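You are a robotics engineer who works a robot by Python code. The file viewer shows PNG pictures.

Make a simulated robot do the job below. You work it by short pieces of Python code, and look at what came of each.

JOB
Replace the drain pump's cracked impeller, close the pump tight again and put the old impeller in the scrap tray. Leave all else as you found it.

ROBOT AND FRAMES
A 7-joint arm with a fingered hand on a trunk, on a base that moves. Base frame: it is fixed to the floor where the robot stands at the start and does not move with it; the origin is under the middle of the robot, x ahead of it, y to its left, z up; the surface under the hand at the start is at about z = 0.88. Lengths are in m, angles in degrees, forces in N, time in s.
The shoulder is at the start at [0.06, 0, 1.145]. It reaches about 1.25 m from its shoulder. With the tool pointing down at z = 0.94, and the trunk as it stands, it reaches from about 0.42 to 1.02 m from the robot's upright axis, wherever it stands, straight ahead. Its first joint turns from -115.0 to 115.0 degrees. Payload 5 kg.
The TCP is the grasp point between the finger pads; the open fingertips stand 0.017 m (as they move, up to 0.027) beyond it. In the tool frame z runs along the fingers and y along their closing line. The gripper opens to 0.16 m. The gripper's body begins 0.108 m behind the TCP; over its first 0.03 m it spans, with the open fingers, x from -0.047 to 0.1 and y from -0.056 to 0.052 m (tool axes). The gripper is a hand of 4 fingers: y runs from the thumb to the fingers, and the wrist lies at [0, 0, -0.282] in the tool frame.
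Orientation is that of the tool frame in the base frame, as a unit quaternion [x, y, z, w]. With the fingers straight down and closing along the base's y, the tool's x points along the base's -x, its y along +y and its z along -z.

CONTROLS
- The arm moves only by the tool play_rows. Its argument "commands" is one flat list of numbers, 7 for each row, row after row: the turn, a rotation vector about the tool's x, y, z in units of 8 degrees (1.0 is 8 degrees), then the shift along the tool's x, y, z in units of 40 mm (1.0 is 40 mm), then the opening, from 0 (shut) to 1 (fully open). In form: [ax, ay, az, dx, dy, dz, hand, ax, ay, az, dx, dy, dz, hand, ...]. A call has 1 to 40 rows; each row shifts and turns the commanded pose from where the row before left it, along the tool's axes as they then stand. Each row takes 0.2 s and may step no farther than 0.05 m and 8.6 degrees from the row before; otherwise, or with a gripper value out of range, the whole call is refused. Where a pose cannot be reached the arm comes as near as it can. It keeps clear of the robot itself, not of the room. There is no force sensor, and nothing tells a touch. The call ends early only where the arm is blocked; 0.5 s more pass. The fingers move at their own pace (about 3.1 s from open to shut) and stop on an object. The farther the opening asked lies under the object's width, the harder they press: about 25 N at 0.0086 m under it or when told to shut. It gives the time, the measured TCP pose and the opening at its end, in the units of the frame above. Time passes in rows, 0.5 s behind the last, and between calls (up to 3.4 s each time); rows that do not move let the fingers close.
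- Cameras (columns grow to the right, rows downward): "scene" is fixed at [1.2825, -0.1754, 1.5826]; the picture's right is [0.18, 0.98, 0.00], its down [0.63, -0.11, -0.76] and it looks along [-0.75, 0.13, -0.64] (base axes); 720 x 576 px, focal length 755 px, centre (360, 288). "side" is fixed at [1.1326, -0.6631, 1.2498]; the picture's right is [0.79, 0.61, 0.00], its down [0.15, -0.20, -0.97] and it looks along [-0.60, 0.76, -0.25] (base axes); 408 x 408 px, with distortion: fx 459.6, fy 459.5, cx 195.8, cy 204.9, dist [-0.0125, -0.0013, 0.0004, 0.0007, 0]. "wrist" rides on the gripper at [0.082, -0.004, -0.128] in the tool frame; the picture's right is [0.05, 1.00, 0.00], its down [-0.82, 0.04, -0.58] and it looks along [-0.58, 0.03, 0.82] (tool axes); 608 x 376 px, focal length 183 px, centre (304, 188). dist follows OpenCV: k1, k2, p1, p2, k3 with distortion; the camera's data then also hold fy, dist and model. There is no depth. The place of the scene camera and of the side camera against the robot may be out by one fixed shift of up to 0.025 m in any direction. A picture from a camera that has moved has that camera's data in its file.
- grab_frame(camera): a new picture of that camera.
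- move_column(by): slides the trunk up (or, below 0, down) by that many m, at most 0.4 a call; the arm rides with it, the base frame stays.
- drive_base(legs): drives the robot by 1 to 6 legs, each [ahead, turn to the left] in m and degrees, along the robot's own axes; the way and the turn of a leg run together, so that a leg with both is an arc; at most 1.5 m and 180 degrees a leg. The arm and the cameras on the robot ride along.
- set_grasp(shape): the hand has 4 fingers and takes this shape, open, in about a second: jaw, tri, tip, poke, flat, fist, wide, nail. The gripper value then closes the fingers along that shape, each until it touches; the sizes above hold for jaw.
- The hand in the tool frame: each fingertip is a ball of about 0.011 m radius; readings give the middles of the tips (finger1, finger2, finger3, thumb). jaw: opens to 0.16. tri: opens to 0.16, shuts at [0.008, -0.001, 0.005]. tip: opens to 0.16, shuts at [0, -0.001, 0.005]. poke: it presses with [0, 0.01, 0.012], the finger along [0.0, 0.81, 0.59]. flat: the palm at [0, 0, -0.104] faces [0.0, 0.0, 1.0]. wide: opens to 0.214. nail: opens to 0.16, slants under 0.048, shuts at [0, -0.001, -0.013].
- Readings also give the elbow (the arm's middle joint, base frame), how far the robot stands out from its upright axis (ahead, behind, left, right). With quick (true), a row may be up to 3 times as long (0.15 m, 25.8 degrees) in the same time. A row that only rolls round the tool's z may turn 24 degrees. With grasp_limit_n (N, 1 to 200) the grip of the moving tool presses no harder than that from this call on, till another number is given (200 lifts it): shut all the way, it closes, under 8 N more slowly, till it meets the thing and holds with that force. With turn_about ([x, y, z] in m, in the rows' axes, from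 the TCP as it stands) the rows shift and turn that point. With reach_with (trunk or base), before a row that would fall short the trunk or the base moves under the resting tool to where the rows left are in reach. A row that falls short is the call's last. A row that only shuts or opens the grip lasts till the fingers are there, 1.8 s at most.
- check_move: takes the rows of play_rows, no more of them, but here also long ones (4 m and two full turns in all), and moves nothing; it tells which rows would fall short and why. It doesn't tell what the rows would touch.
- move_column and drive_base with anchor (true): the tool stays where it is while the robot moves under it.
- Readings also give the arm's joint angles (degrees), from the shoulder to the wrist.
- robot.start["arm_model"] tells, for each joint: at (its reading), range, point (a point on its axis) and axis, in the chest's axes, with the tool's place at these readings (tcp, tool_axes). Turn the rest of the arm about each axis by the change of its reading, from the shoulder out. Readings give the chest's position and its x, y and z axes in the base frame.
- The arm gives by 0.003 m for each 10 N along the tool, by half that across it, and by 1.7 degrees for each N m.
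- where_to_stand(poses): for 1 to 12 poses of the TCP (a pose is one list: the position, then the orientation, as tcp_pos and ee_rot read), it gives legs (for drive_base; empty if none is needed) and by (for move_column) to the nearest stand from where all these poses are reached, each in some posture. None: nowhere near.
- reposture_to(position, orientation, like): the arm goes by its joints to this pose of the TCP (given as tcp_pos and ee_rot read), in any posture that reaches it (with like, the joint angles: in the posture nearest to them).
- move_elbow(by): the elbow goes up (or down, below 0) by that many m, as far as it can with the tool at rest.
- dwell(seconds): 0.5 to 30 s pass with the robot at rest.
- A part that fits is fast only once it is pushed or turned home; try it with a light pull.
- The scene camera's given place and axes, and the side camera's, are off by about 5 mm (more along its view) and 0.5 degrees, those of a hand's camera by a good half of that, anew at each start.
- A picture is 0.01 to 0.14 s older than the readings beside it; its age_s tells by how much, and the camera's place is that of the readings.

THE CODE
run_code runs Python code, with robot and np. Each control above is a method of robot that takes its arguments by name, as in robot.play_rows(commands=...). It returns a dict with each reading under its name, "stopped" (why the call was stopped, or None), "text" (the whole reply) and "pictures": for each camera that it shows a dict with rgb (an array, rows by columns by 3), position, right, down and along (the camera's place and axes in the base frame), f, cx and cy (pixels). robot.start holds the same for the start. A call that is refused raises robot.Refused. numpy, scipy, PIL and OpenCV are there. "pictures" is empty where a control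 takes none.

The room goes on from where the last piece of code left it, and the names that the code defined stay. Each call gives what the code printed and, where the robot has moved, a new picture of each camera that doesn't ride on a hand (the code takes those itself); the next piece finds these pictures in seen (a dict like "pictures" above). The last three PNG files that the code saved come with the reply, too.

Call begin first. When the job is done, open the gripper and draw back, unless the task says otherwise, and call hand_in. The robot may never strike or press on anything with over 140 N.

Request:
begin()

```text
The code runs in /workdir/runs/start0.
time_s: 0.0
tcp_pos: [0.6349, -0.359, 1.1347]
ee_rot: [-0.001, 1.0, 0.0, 0.0]
width: 0.1599
shape: jaw
fingertips: [[0.03, 0.0892, 0.0068], [0.0002, 0.0899, 0.0069], [-0.0303, 0.0898, 0.0069], [0.0002, -0.0924, 0.004]]
joint angles: [46.5, 25.3, 19.7, 92.1, -9.2, 64.2, -114.5]
elbow: [0.2424, -0.172, 1.5797]
trunk travel left (down, up): [-0.5, 0.49]
robot x, y, heading: [0.001, 0.0001, -0.2]
stands out: [0.697, 0.31, 0.35, 0.466]
chest position: [0.0004, 0.0014, 1.1453]
chest axes: [[1.0, 0.0, -0.0001], [0.0, 1.0, 0.0001], [0.0001, -0.0001, 1.0]]
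at 0 s; pictures: scene, side
```

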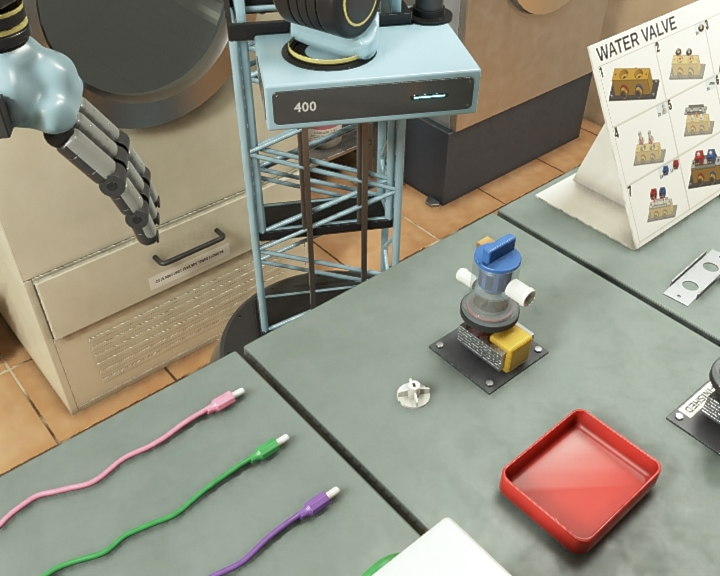

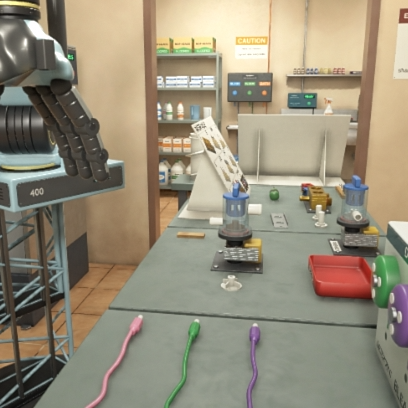

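```python
from PIL import Image
import json
print(robot.start.keys())
for k,v in robot.start.items():
    if k not in('pictures',): print(k, v)
for c,p in robot.start['pictures'].items():
    print(c,{k:v for k,v in p.items() if k!='rgb'})
def crop(p,box,s,name):
    im=Image.fromarray(p['rgb']).crop(box)
    im=im.resize((int(im.width*s),int(im.height*s)),Image.LANCZOS); im.save(name)
P=robot.start['pictures']
crop(P['scene'],(380,210,580,430),4.5,'a.png')
crop(P['side'],(180,160,408,310),4.5,'b.png')
r=robot.grab_frame(camera='wrist')
print({k:v for k,v in r['pictures']['wrist'].items() if k!='rgb'})
crop(r['pictures']['wrist'],(0,0,608,376),2,'c.png')
```

```text
dict_keys(['stopped', 'text', 'time_s', 'tcp_pos', 'ee_rot', 'width', 'shape', 'fingertips', 'joint angles', 'elbow', 'trunk travel left (down, up)', 'robot x, y, heading', 'stands out', 'chest position', 'chest axes', 'pictures', 'arm_model'])
stopped None
text time_s: 0.0
tcp_pos: [0.6349, -0.359, 1.1347]
ee_rot: [-0.001, 1.0, 0.0, 0.0]
width: 0.1599
shape: jaw
fingertips: [[0.03, 0.0892, 0.0068], [0.0002, 0.0899, 0.0069], [-0.0303, 0.0898, 0.0069], [0.0002, -0.0924, 0.004]]
joint angles: [46.5, 25.3, 19.7, 92.1, -9.2, 64.2, -114.5]
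elbow: [0.2424, -0.172, 1.5797]
trunk travel left (down, up): [-0.5, 0.49]
robot x, y, heading: [0.001, 0.0001, -0.2]
stands out: [0.697, 0.31, 0.35, 0.466]
chest position: [0.0004, 0.0014, 1.1453]
chest axes: [[1.0, 0.0, -0.0001], [0.0, 1.0, 0.0001], [0.0001, -0.0001, 1.0]]
time_s 0.0
tcp_pos [0.6349, -0.359, 1.1347]
ee_rot [-0.001, 1.0, 0.0, 0.0]
width 0.1599
shape jaw
fingertips [[0.03, 0.0892, 0.0068], [0.0002, 0.0899, 0.0069], [-0.0303, 0.0898, 0.0069], [0.0002, -0.0924, 0.004]]
joint angles [46.5, 25.3, 19.7, 92.1, -9.2, 64.2, -114.5]
elbow [0.2424, -0.172, 1.5797]
trunk travel left (down, up) [-0.5, 0.49]
robot x, y, heading [0.001, 0.0001, -0.2]
stands out [0.697, 0.31, 0.35, 0.466]
chest position [0.0004, 0.0014, 1.1453]
chest axes [[1.0, 0.0, -0.0001], [0.0, 1.0, 0.0001], [0.0001, -0.0001, 1.0]]
arm_model {'at': [46.48, 25.32, 19.68, 92.12, -9.22, 64.15, -114.52], 'range': [[-112.0, 112.0], [-18.0, 155.0], [-147.0, 147.0], [2.0, 147.0], [-164.0, 164.0], [-115.0, 115.0], [-172.0, 172.0]], 'point': [[0.0599, 0.0001, -0.0999], [0.0599, 0.0001, 0.0001], [0.104, -0.0463, 0.1355], [0.2428, -0.1713, 0.4339], [0.3776, -0.2404, 0.4081], [0.6341, -0.3575, 0.2715], [0.6342, -0.3575, 0.2015]], 'axis': [[0.0001, -0.0001, -1.0], [0.7251, 0.6886, 0.0], [0.2945, -0.3101, 0.904], [0.4732, 0.8691, 0.144], [0.8188, -0.3736, -0.4358], [0.415, 0.9098, -0.0003], [0.0, -0.0004, -1.0]], 'slides': [False, False, False, False, False, False, False], 'tcp': [0.6342, -0.3576, -0.0102], 'tool_axes': [[-1.0, -0.0001, 0.0], [-0.0001, 1.0, -0.0004], [0.0, -0.0004, -1.0]]}
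scene {'position': array([ 1.2825, -0.1754,  1.5826]), 'right': array([0.1765, 0.9843, 0.    ]), 'down': array([ 0.6345, -0.1138, -0.7645]), 'along': array([-0.7525,  0.1349, -0.6446]), 'f': 754.8, 'cx': 360.0, 'cy': 288.0, 'age_s': 0.027}
wrist {'position': array([ 0.5525, -0.3622,  1.2626]), 'right': array([-0.0512,  0.9987, -0.0011]), 'down': array([0.8161, 0.0425, 0.5763]), 'along': array([ 0.5756,  0.0286, -0.8172]), 'f': 182.9, 'cx': 304.0, 'cy': 188.0, 'age_s': 0.028}
side {'position': array([ 1.1326, -0.6631,  1.2498]), 'right': array([0.789 , 0.6144, 0.    ]), 'down': array([ 0.152 , -0.1952, -0.9689]), 'along': array([-0.5953,  0.7645, -0.2474]), 'f': 459.6, 'cx': 195.8, 'cy': 204.9, 'fy': 459.5, 'dist': array([-0.0125, -0.0013,  0.0004,  0.0007,  0.    ]), 'model': 'radial', 'age_s': 0.027}
{'position': array([ 0.5525, -0.3622,  1.2626]), 'right': array([-0.0512,  0.9987, -0.0011]), 'down': array([0.8161, 0.0425, 0.5763]), 'along': array([ 0.5756,  0.0286, -0.8172]), 'f': 182.9, 'cx': 304.0, 'cy': 188.0, 'age_s': 0.028}
at 0 s; pictures: a.png, b.png, c.png
```

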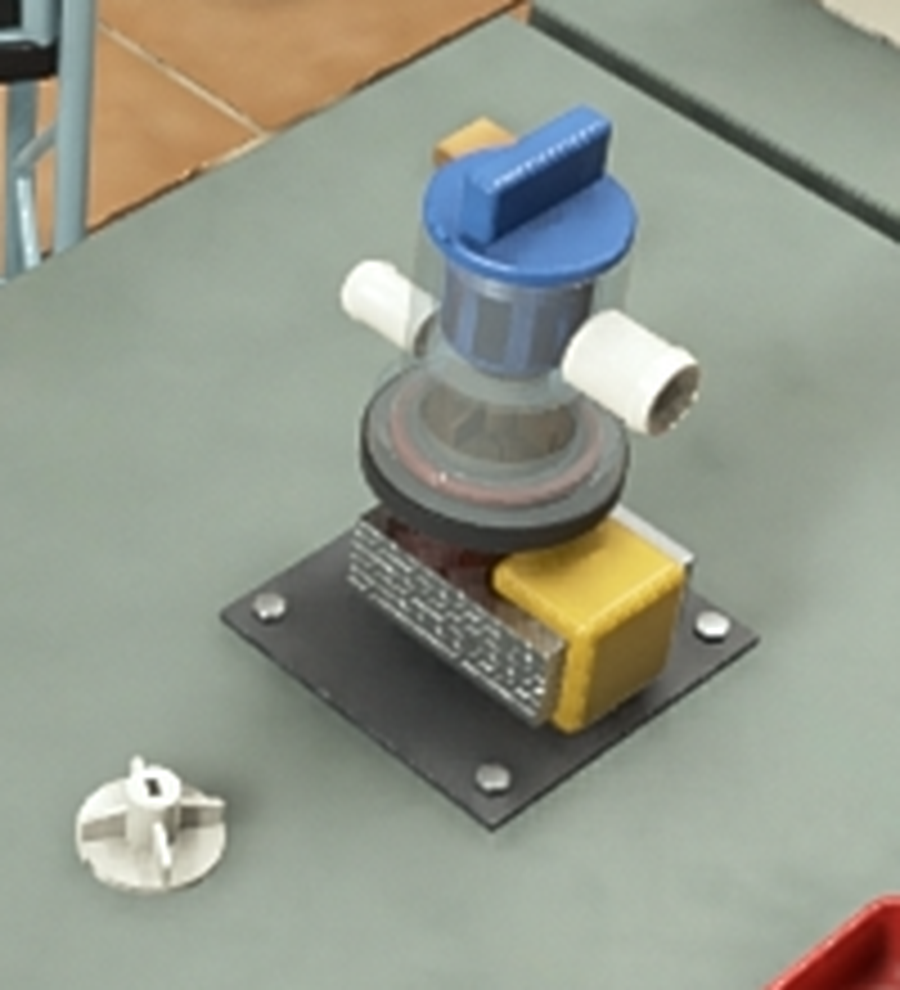

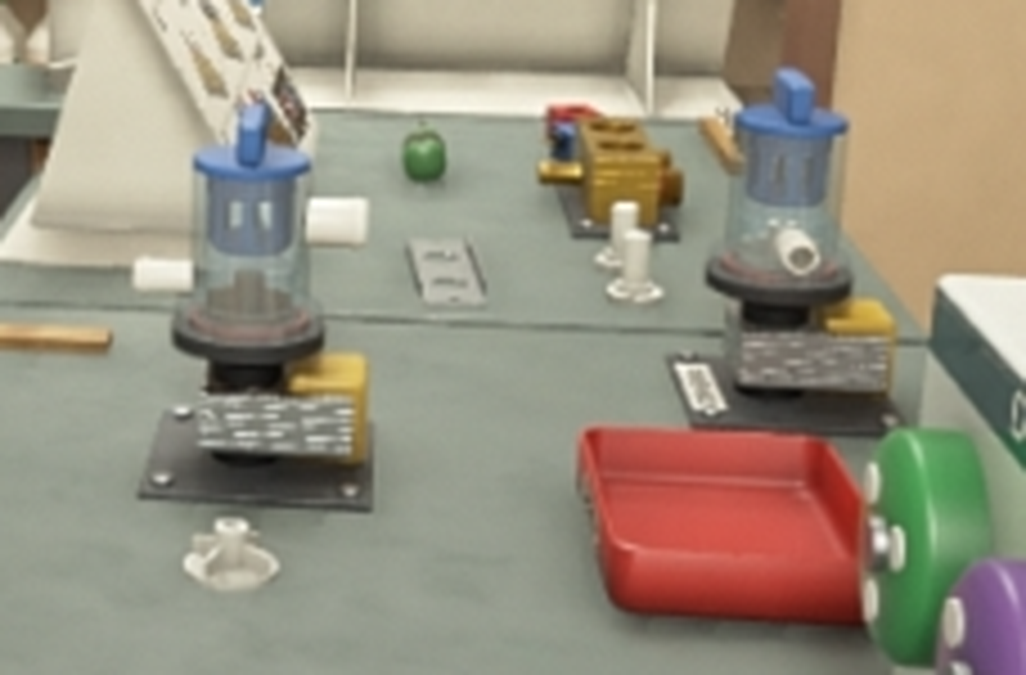

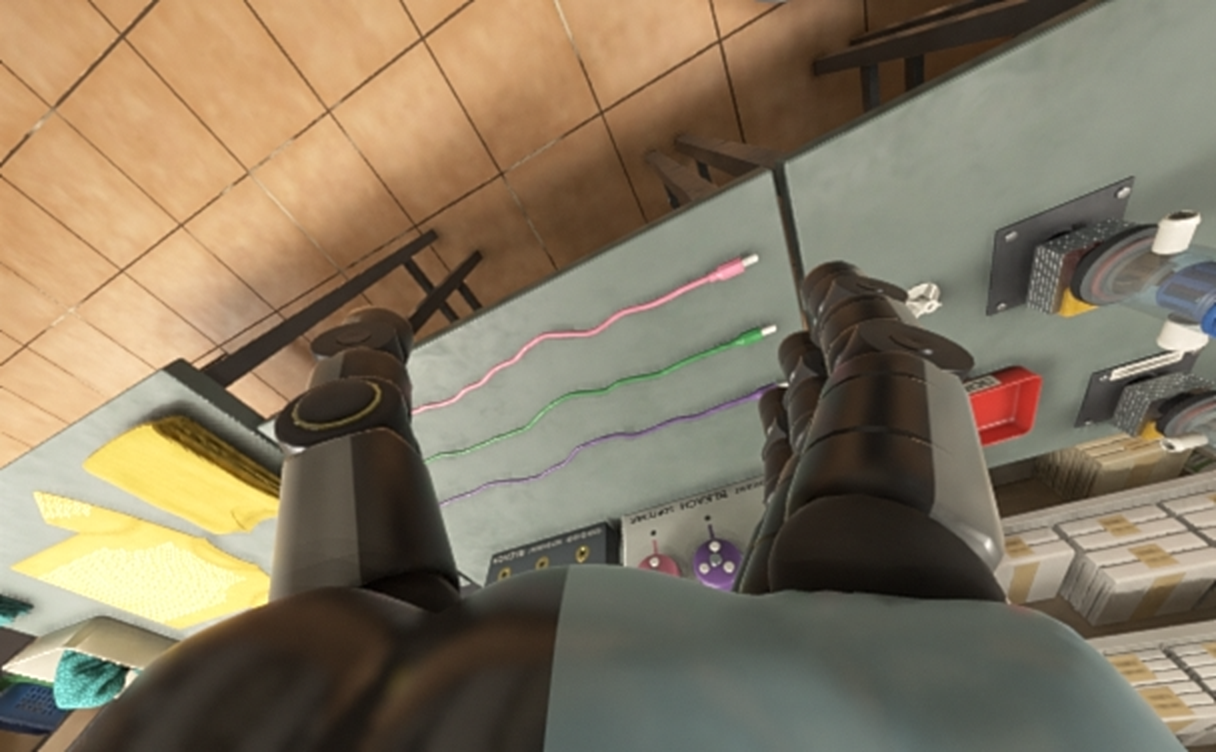

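```python
import cv2
from scipy.spatial.transform import Rotation as Rot
np.set_printoptions(precision=4,suppress=True,linewidth=150)
def ray(p,u,v):
    x=(u-p['cx'])/p['f']; y=(v-p['cy'])/p.get('fy',p['f'])
    if 'dist' in p:
        K=np.array([[p['f'],0,p['cx']],[0,p.get('fy',p['f']),p['cy']],[0,0,1]])
        x,y=cv2.undistortPoints(np.array([[[u,v]]],float),K,np.array(p['dist']))[0,0]
    d=p['along']+x*p['right']+y*p['down']
    return np.array(p['position']),d/np.linalg.norm(d)
def onz(p,u,v,z):
    o,d=ray(p,u,v); return o+d*(z-o[2])/d[2]
def tri(obs):
    A=np.zeros((3,3));b=np.zeros(3);rs=[]
    for p,u,v in obs:
        o,d=ray(p,u,v);M=np.eye(3)-np.outer(d,d);A+=M;b+=M@o;rs.append((o,M))
    X=np.linalg.solve(A,b)
    return X,[float(np.linalg.norm(M@(X-o))) for o,M in rs]
def proj(p,X):
    d=np.asarray(X,float)-p['position']
    x=d@p['right']/(d@p['along']);y=d@p['down']/(d@p['along'])
    if 'dist' in p:
        k1,k2,p1,p2,k3=p['dist'];r2=x*x+y*y;k=1+k1*r2+k2*r2*r2+k3*r2**3
        x,y=x*k+2*p1*x*y+p2*(r2+2*x*x),y*k+p1*(r2+2*y*y)+2*p2*x*y
    return np.stack([p['cx']+p['f']*x,p['cy']+p.get('fy',p['f'])*y],-1)
S=P['scene'];D=P['side'];W0=r['pictures']['wrist']
def sa(x,y): return (S,380+x/4.5-.5,210+y/4.5-.5)
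def sb(x,y): return (D,180+x/4.5-.5,160+y/4.5-.5)
for n,a,b in [('imp top',(153,786),(231,524)),('plate c1',(491,829),(372,507)),('plate c2',(220,616),(138,497)),('bolt1',(492,776),(351,489)),('bolt2',(268,605),(161,478)),('handle top',(540,145),(254,107)),('inlet',(675,398),(368,220)),('outlet',(358,285),(135,273))]:
    print(n,tri([sa(*a),sb(*b)]))
for n,uv in dict(trayA=(580,410),trayB=(661,466),trayC=(584,545),trayD=(501,478)).items(): print(n,onz(S,*uv,0.91))
crop(P['scene'],(560,0,720,260),4,'a.png')
crop(P['scene'],(600,300,720,480),5,'b.png')
```

```text
imp top (array([ 0.6975, -0.0049,  0.9175]), [0.004470447223738158, 0.004470447223738277])
plate c1 (array([0.7122, 0.0849, 0.8991]), [0.004504566461681391, 0.0045045664616816606])
plate c2 (array([0.6216, 0.0339, 0.8983]), [0.005478764465079468, 0.005478764465079264])
bolt1 (array([0.6983, 0.0894, 0.9032]), [0.005161494090640539, 0.005161494090640309])
bolt2 (array([0.6251, 0.0466, 0.9041]), [0.005336298136875724, 0.005336298136875828])
handle top (array([0.6339, 0.104 , 1.0658]), [0.004822530678947493, 0.0048225306789476344])
inlet (array([0.6785, 0.1313, 1.0148]), [0.004919510811499944, 0.004919510811499953])
outlet (array([0.588 , 0.0766, 0.9867]), [0.005471193638361691, 0.005471193638361629])
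trayA [0.7585 0.1778 0.91  ]
trayB [0.8483 0.2328 0.91  ]
trayC [0.9227 0.1132 0.91  ]
trayD [0.8327 0.0577 0.91  ]
at 0 s; pictures: a.png, b.png
```

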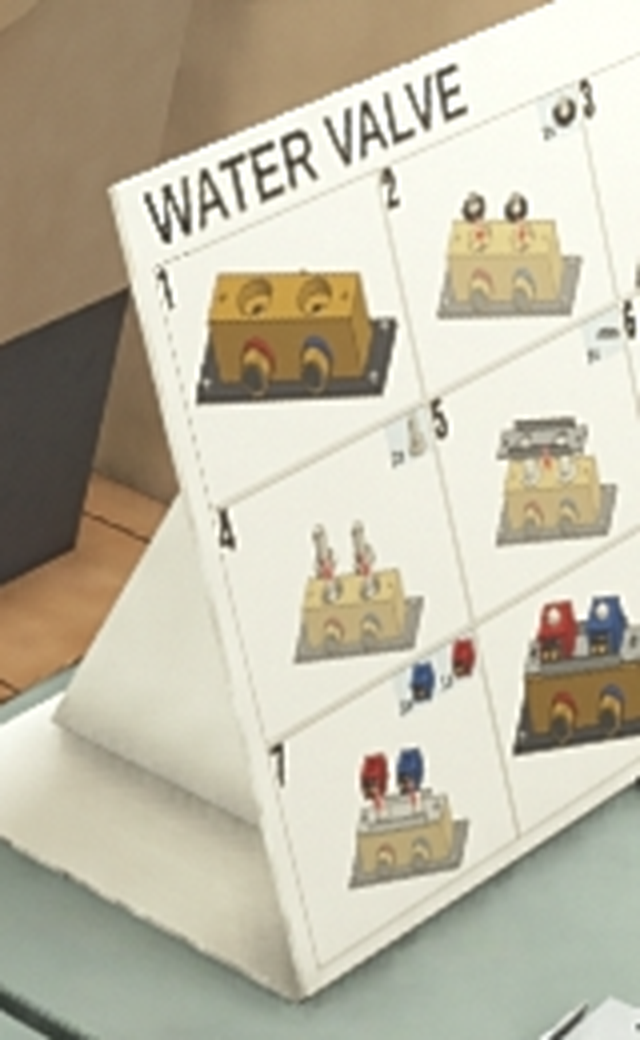

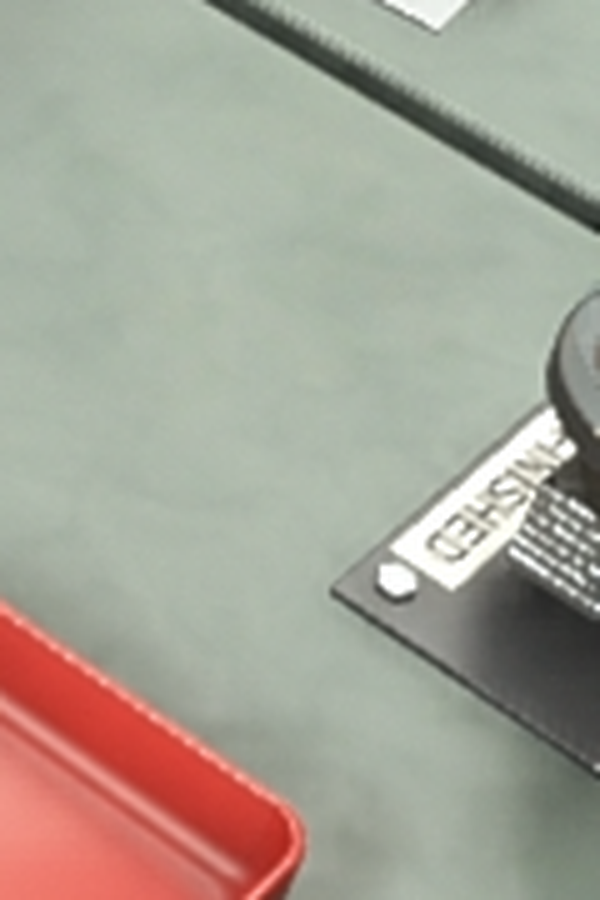

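```python
print('board',tri([(S,588,47),(D,191,125)]),onz(S,635,249,0.895),onz(S,537,195,0.895))
print('box', onz(S,448,518,1.08), tri([(S,448,518),(D,388,222)]))
last=dict(robot.start)
def upd(r):
    global last
    if 'tcp_pos' in r: last=r
    return r
def pose(): return np.array(last['tcp_pos']),Rot.from_quat(last['ee_rot'])
Rdown=Rot.from_matrix(np.array([[-1,0,0],[0,1,0],[0,0,-1.]]).T)
def Rz(a): return Rot.from_euler('z',a,degrees=True)
def Ry(a): return Rot.from_euler('y',a,degrees=True)
def Rx(a): return Rot.from_euler('x',a,degrees=True)
def yawR(a): return Rz(a)*Rdown
grip=1.0
def mkrows(p0,R0,p1,R1,g,step=0.03,astep=7,nmin=1):
    dv=(R0.inv()*R1).as_rotvec()
    n=int(max(nmin,np.ceil(np.linalg.norm(p1-p0)/step-1e-6),np.ceil(np.degrees(np.linalg.norm(dv))/astep-1e-6)))
    rows=[];R=R0
    for i in range(n):
        d=R.inv().apply((p1-p0)/n)
        rows.append(list(np.degrees(dv)/n/8)+list(d/0.04)+[g])
        R=R*Rot.from_rotvec(dv/n)
    return rows
def play(rows,**kw):
    for i in range(0,len(rows),40):
        r=upd(robot.play_rows(commands=[float(x) for row in rows[i:i+40] for x in row],**kw))
        if r['stopped']: print('STOPPED',r['stopped']); break
    return r
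def stat():
    p,R=pose(); e=(R*Rdown.inv()).as_euler('ZYX',degrees=True)
    print('t',last['time_s'],'p',p,'ypr',e.round(2),'w',last['width'],'q',last['joint angles'])
def go(p=None,R=None,g=None,step=0.03,astep=7,nmin=1,quiet=False,**kw):
    global grip
    p0,R0=pose()
    if g is not None: grip=g
    p=p0 if p is None else np.array(p,float); R=R0 if R is None else R
    r=play(mkrows(p0,R0,p,R,grip,step,astep,nmin),**kw)
    if not quiet: stat()
    return r
def chk(p,R):
    p0,R0=pose()
    rows=mkrows(p0,R0,np.array(p,float),R,grip,0.045,8)
    return robot.check_move(commands=[float(x) for row in rows for x in row])['text']
def wr():
    r=robot.grab_frame(camera='wrist'); return r['pictures']['wrist']
def cam(c): return robot.grab_frame(camera=c)['pictures'][c]
print(chk([0.66,-0.02,1.15],Rdown))
r=go([0.66,-0.02,1.15],Rdown)
print(r['text'], r['pictures'].keys())
W1=wr(); crop(W1,(0,0,608,376),2,'c.png')
```

```text
board (array([0.3474, 0.3156, 1.1587]), [0.008446897744852438, 0.008446897744852126]) [0.4632 0.3921 0.895 ] [0.2965 0.299  0.895 ]
box [ 0.974  -0.0523  1.08  ] (array([ 0.9754, -0.0523,  1.0798]), [0.0012770846979418384, 0.0012770846979420396])
every row is in reach
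fingertips at the last pose, as now bent (base frame): [[0.63, 0.072, 1.143], [0.66, 0.071, 1.143], [0.69, 0.071, 1.143], [0.66, -0.111, 1.146]]
t 2.9 p [ 0.6607 -0.0201  1.1498] ypr [-0.    0.11 -0.23] w 0.1599 q [23.8, 17.0, 26.6, 103.0, -8.7, 62.0, -84.0]
time_s: 2.9
tcp_pos: [0.6607, -0.0201, 1.1498]
ee_rot: [0.0, 1.0, -0.002, -0.001]
width: 0.1599
shape: jaw
fingertips: [[0.03, 0.0899, 0.0063], [0.0, 0.0898, 0.0056], [-0.0307, 0.0897, 0.006], [0.0002, -0.0924, 0.004]]
joint angles: [23.8, 17.0, 26.6, 103.0, -8.7, 62.0, -84.0]
elbow: [0.2345, -0.0563, 1.6108]
joints allow a turn about the tool's z of: [270.0, -140.0]
trunk travel left (down, up): [-0.5, 0.49]
robot x, y, heading: [0.001, 0.0001, -0.2]
stands out: [0.714, 0.31, 0.35, 0.35]
chest position: [0.0005, 0.0012, 1.1453]
chest axes: [[1.0, -0.0001, -0.0002], [0.0001, 1.0, 0.0002], [0.0002, -0.0002, 1.0]] dict_keys([])
at 3 s; pictures: scene, side, c.png
```

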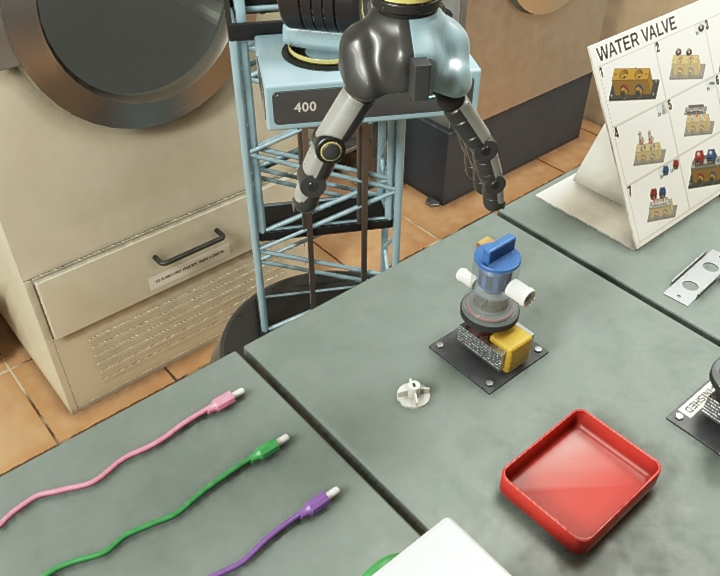

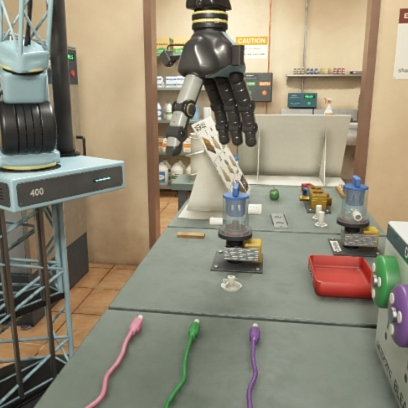

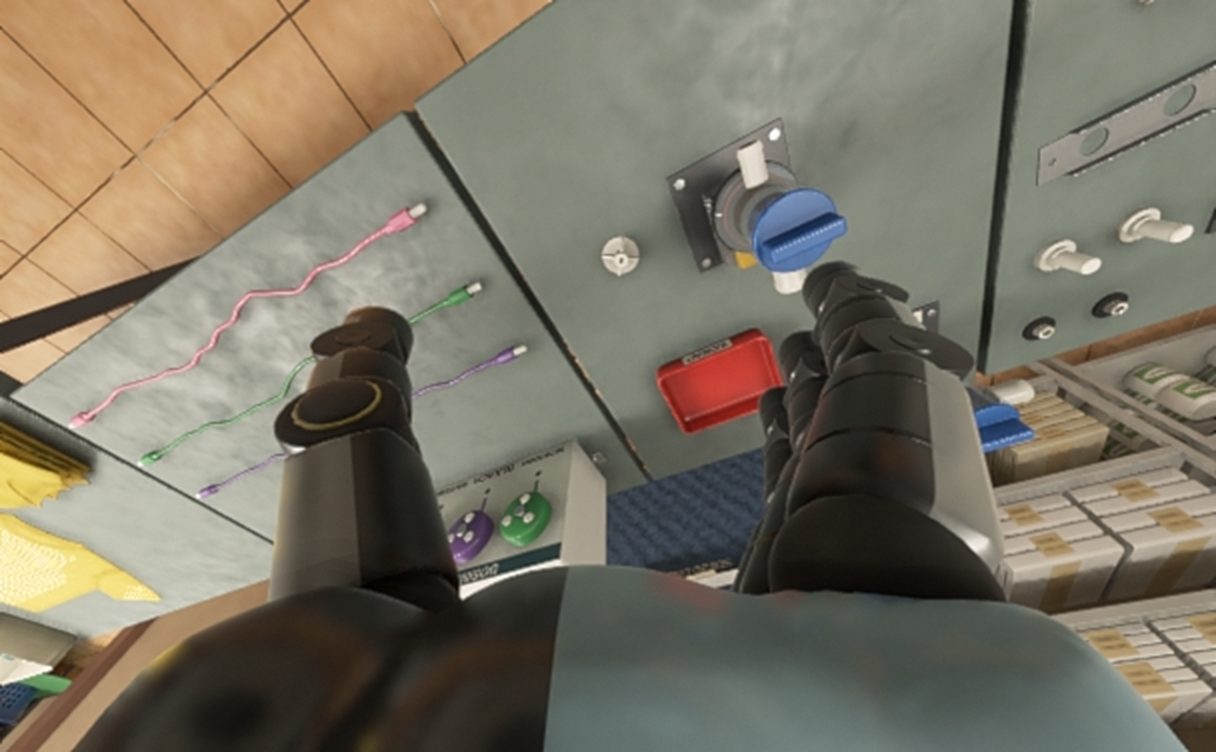

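```python
views={'W1':W1}
def snap(n):
    views[n]=wr(); return views[n]
go([0.66,0.10,1.15],yawR(30)); snap('W2')
go([0.68,0.125,1.11],yawR(30)); snap('W3')
crop(views['W2'],(154,0,454,260),4,'a.png')
crop(views['W3'],(154,0,454,260),4,'b.png')
crop(views['W1'],(280,30,480,230),5,'c.png')
```

```text
t 4.4 p [0.6587 0.1017 1.1507] ypr [30.13  0.    0.  ] w 0.1599 q [18.1, 18.9, 34.2, 101.9, -11.8, 62.8, -100.0]
t 5.2 p [0.6813 0.1253 1.1103] ypr [29.91  0.08  0.14] w 0.1599 q [14.5, 23.9, 33.2, 100.6, -14.8, 60.0, -96.1]
at 5 s; pictures: scene, side, a.png, b.png, c.png
```

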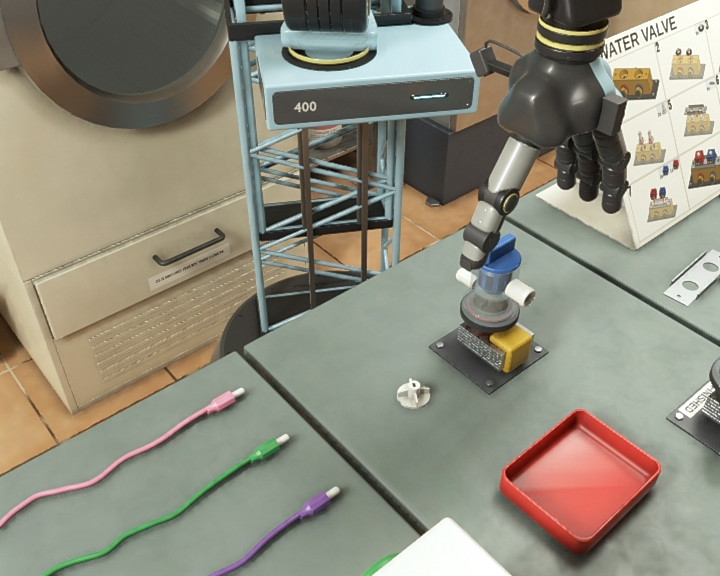

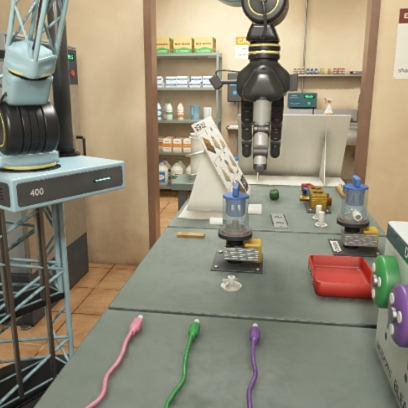

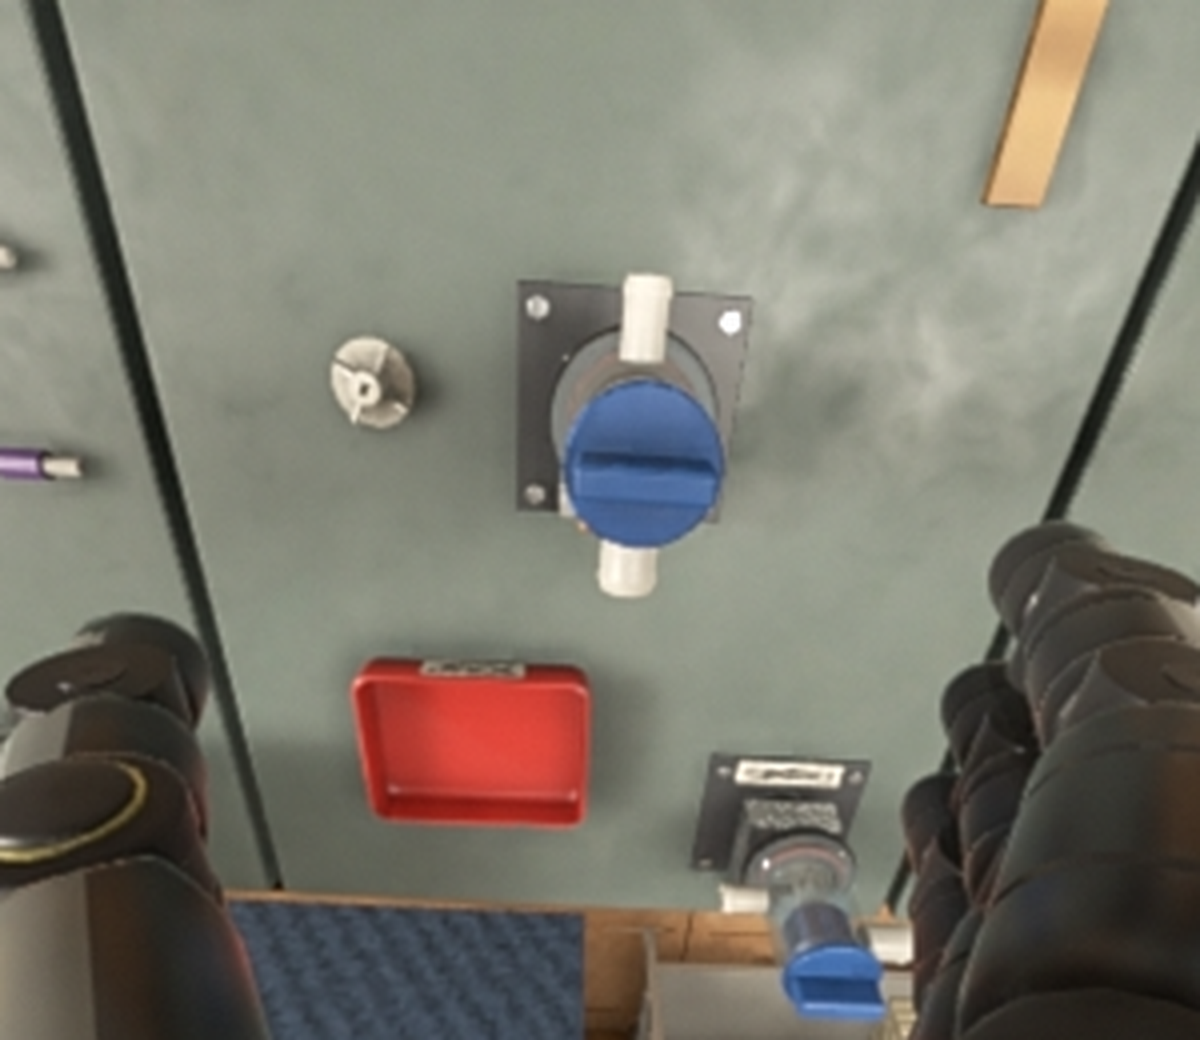

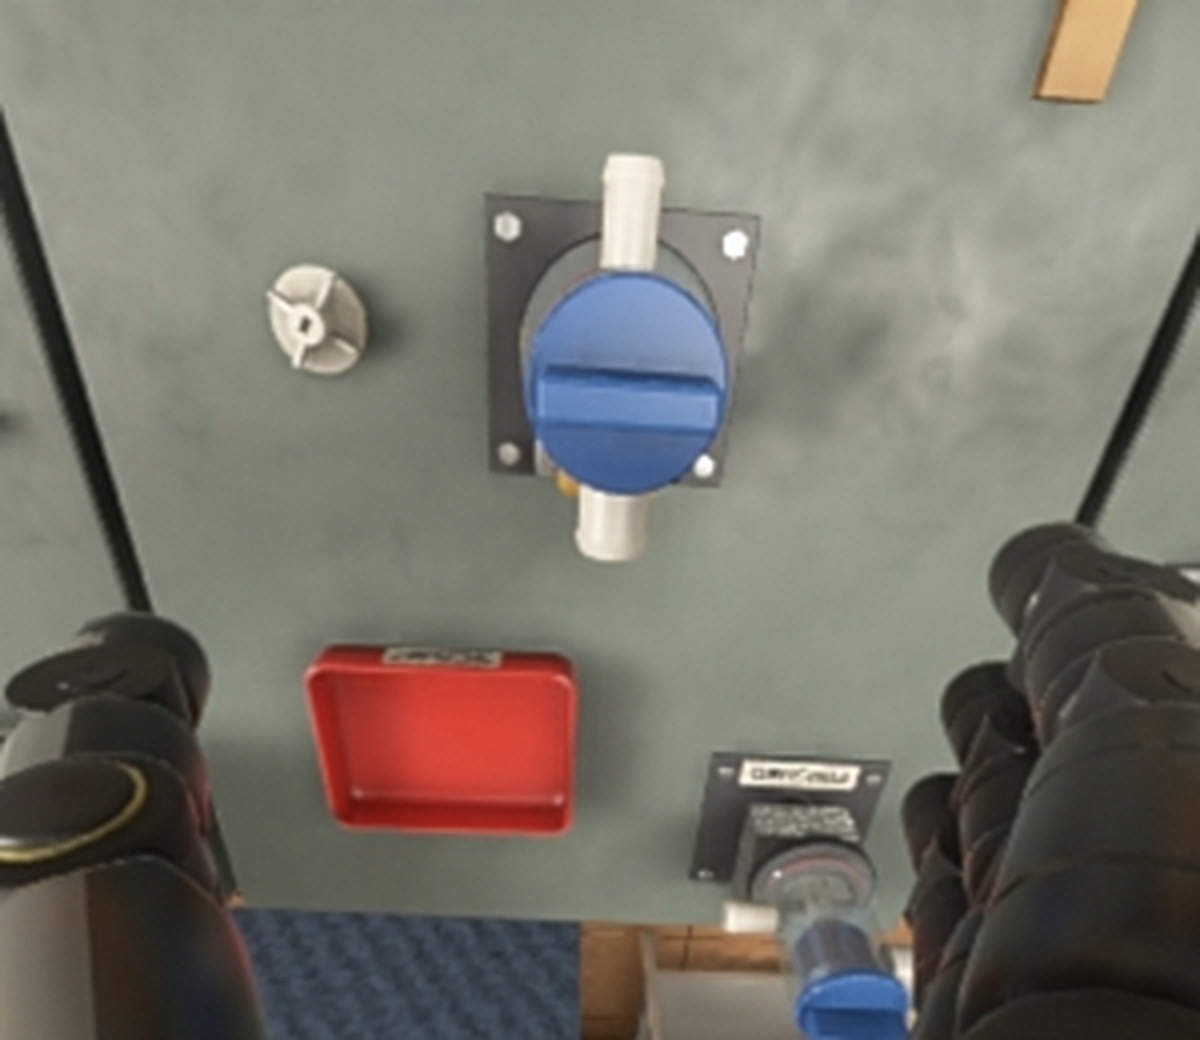

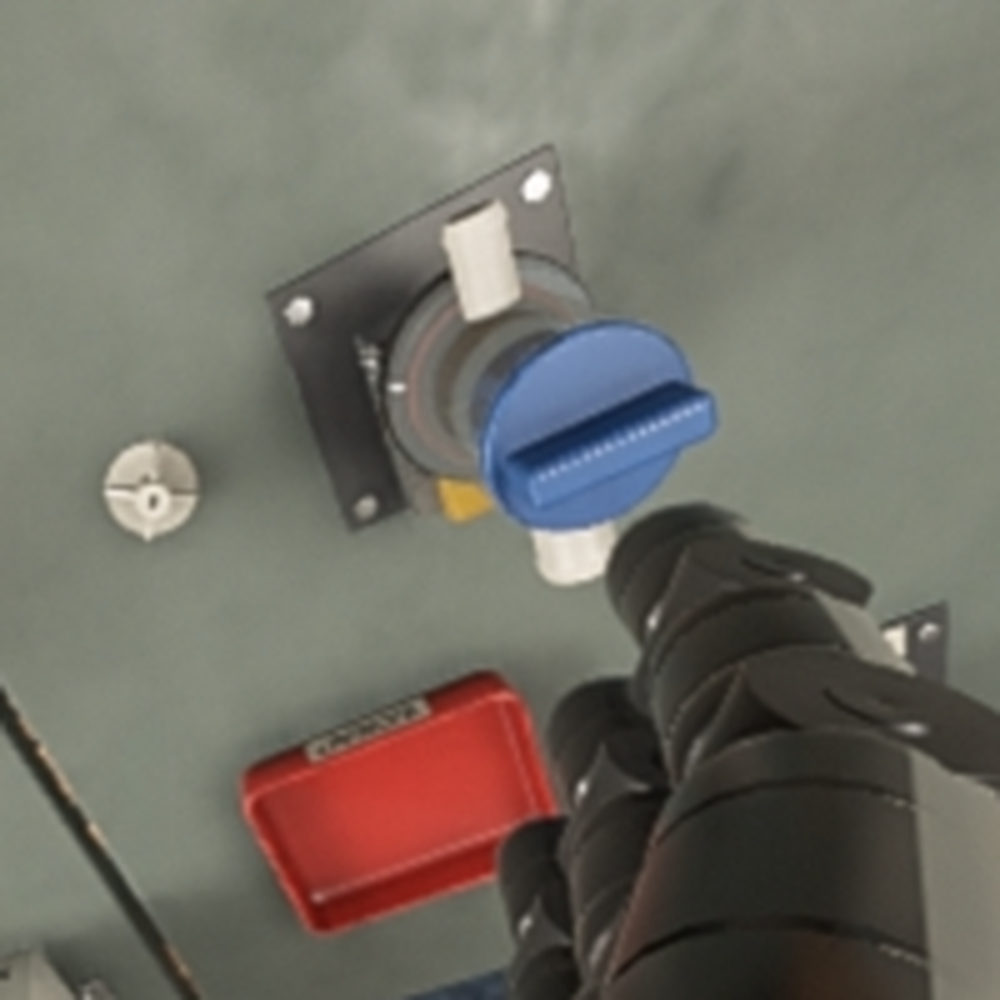

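```python
def c4(n,x,y): return (views[n],154+x/4-.5,y/4-.5)
def c5(x,y): return (views['W1'],280+x/5-.5,30+y/5-.5)
F={'boltA':[c4('W2',537,306),c4('W3',507,226),c5(298,310)],
'boltB':[c4('W2',731,322),c4('W3',735,243),c5(537,185)],
'boltC':[c4('W2',535,493),c4('W3',509,453),c5(365,508)],
'cA':[c4('W2',518,280),c4('W3',485,192),c5(266,295)],
'cB':[c4('W2',754,297),c4('W3',762,216),c5(553,143)],
'cC':[c4('W2',517,511),c4('W3',491,472),c5(353,533)],
'imp':[c4('W2',364,389),c4('W3',305,325),c5(153,500)],
'handle':[c4('W2',645,485),c4('W3',629,408),c5(622,455)],
}
for k,o in F.items(): print(k,*tri(o))
print(last['text'])
```

```text
boltA [0.6271 0.0457 0.8822] [0.0015984440635298514, 0.0006470110021219549, 0.001322639649543517]
boltB [0.5829 0.1242 0.8857] [0.0016031925426636025, 0.00043612498506596914, 0.0014314550851008574]
boltC [0.7014 0.0872 0.8823] [0.0012749140057396256, 0.0006898318112997396, 0.0007305450481940011]
cA [0.6229 0.0331 0.8795] [0.001878156331610981, 0.0007657034825353968, 0.0012708145557510406]
cB [0.5699 0.128  0.8803] [0.0012513069387410018, 0.0006972087841699443, 0.0008623119012144822]
cC [0.7135 0.084  0.8827] [0.002390903574901342, 0.0009515989479248626, 0.0016538389196579229]
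imp [ 0.6995 -0.0059  0.8953] [0.0018098649773240771, 0.0005422386858603429, 0.0016919186937461512]
handle [0.6348 0.1024 1.045 ] [0.0014540164070801418, 0.0009191647931622201, 0.0008606399728483185]
time_s: 5.2
tcp_pos: [0.6813, 0.1253, 1.1103]
ee_rot: [-0.258, 0.966, 0.001, -0.001]
width: 0.1599
shape: jaw
fingertips: [[0.03, 0.0899, 0.0063], [0.0, 0.0898, 0.0056], [-0.0307, 0.0897, 0.006], [0.0002, -0.0924, 0.004]]
joint angles: [14.5, 23.9, 33.2, 100.6, -14.8, 60.0, -96.1]
elbow: [0.2914, -0.036, 1.586]
joints allow a turn about the tool's z of: [290.0, -110.0]
trunk travel left (down, up): [-0.5, 0.49]
robot x, y, heading: [0.001, 0.0001, -0.2]
stands out: [0.746, 0.31, 0.35, 0.35]
chest position: [0.0001, 0.0015, 1.1454]
chest axes: [[1.0, 0.0, 0.0002], [0.0, 1.0, 0.0], [-0.0002, 0.0, 1.0]]
at 5 s; pictures: none, as the robot has not moved
```

```python
vp={}
def snap(n):
    r=robot.grab_frame(camera='wrist'); views[n]=r['pictures']['wrist']; vp[n]=pose(); return views[n]
def tR(yaw,tilt=0,roll=0): return Rz(yaw)*Ry(-tilt)*Rx(roll)*Rdown   # tilt>0: fingers point ahead
def T(a,b,z,yaw=29.5,c=(0.634,0.102)):
    v=Rz(yaw).apply([a,b,0]); return np.array([c[0]+v[0],c[1]+v[1],z])
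vp['W3']=pose()
L=[('V1',T(-0.03,-0.02,1.10),tR(30,25)),('V2',T(0,-0.05,1.10),tR(75,0)),('V3',T(0,-0.05,1.10),tR(120,15)),('V4',T(0.03,-0.05,1.10),tR(160,0)),
('V5',T(0.02,-0.08,1.10),tR(90,0)),('V6',T(0.06,-0.1,1.10),tR(30,0)),('V7',T(0.0,-0.02,1.11),tR(-30,0)),('V8',T(0.0,-0.02,1.11),tR(-60,10))]
for n,p,R in L:
    t=chk(p,R)
    if not t.startswith('every'): print(n,t); continue
    go(p,R); robot.dwell(seconds=0.5); snap(n)
def sheet(ns,box,s,name,cols=2):
    ims=[Image.fromarray(views[n]['rgb']).crop(box) for n in ns]
    ims=[i.resize((int(i.width*s),int(i.height*s)),Image.LANCZOS) for i in ims]
    w,h=ims[0].size; rows=-(-len(ims)//cols)
    o=Image.new('RGB',(w*cols,h*rows))
    for k,i in enumerate(ims): o.paste(i,((k%cols)*w,(k//cols)*h))
    o.save(name)
ns=[n for n,_,_ in L if n in views]
sheet(ns[:4],(154,0,454,260),2.5,'a.png'); sheet(ns[4:],(154,0,454,260),2.5,'b.png')
```

```text
t 6.4 p [0.6185 0.0684 1.1002] ypr [ 29.99 -25.56  -0.15] w 0.1599 q [40.4, 6.9, 43.9, 128.1, 15.9, 24.9, -130.7]
t 9.6 p [0.6576 0.0584 1.0989] ypr [74.73  0.13  0.39] w 0.1599 q [26.1, 22.3, 39.5, 106.1, -16.5, 57.7, -144.5]
t 12.1 p [0.6581 0.0599 1.0998] ypr [120.36 -14.88  -0.08] w 0.1599 q [51.9, 50.6, 81.5, 101.6, -36.8, 73.7, -172.5]
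V4 would fall short: row 5, 6 (row 5: joint 6, 7 at its end (1 is at the shoulder); short by 0.005 m and 6.0 degrees; another posture of the arm reaches the last pose; with reach_with the robot looks for a place from which the rows are in reach)
fingertips at the last pose, as now bent (base frame): [[0.682, -0.023, 1.095], [0.654, -0.012, 1.095], [0.626, -0.002, 1.095], [0.716, 0.159, 1.097]]
t 14.6 p [0.6901 0.0402 1.1003] ypr [89.84  0.16  0.16] w 0.1599 q [45.8, 41.8, 73.0, 101.5, -42.7, 70.2, -140.5]
t 17.4 p [0.7353 0.0451 1.101 ] ypr [29.8  -0.06  0.22] w 0.1599 q [35.1, 37.5, 57.3, 94.1, -33.6, 67.3, -89.7]
t 20.3 p [0.6447 0.0848 1.1095] ypr [-29.66  -0.11   0.03] w 0.1599 q [30.5, 22.4, 48.0, 107.4, -19.3, 58.6, -34.6]
t 22.2 p [0.6421 0.0846 1.1097] ypr [-60.26 -10.16   0.33] w 0.1599 q [19.1, 18.0, 38.0, 110.4, -25.6, 55.5, 2.2]
at 23 s; pictures: scene, side, a.png, b.png
```

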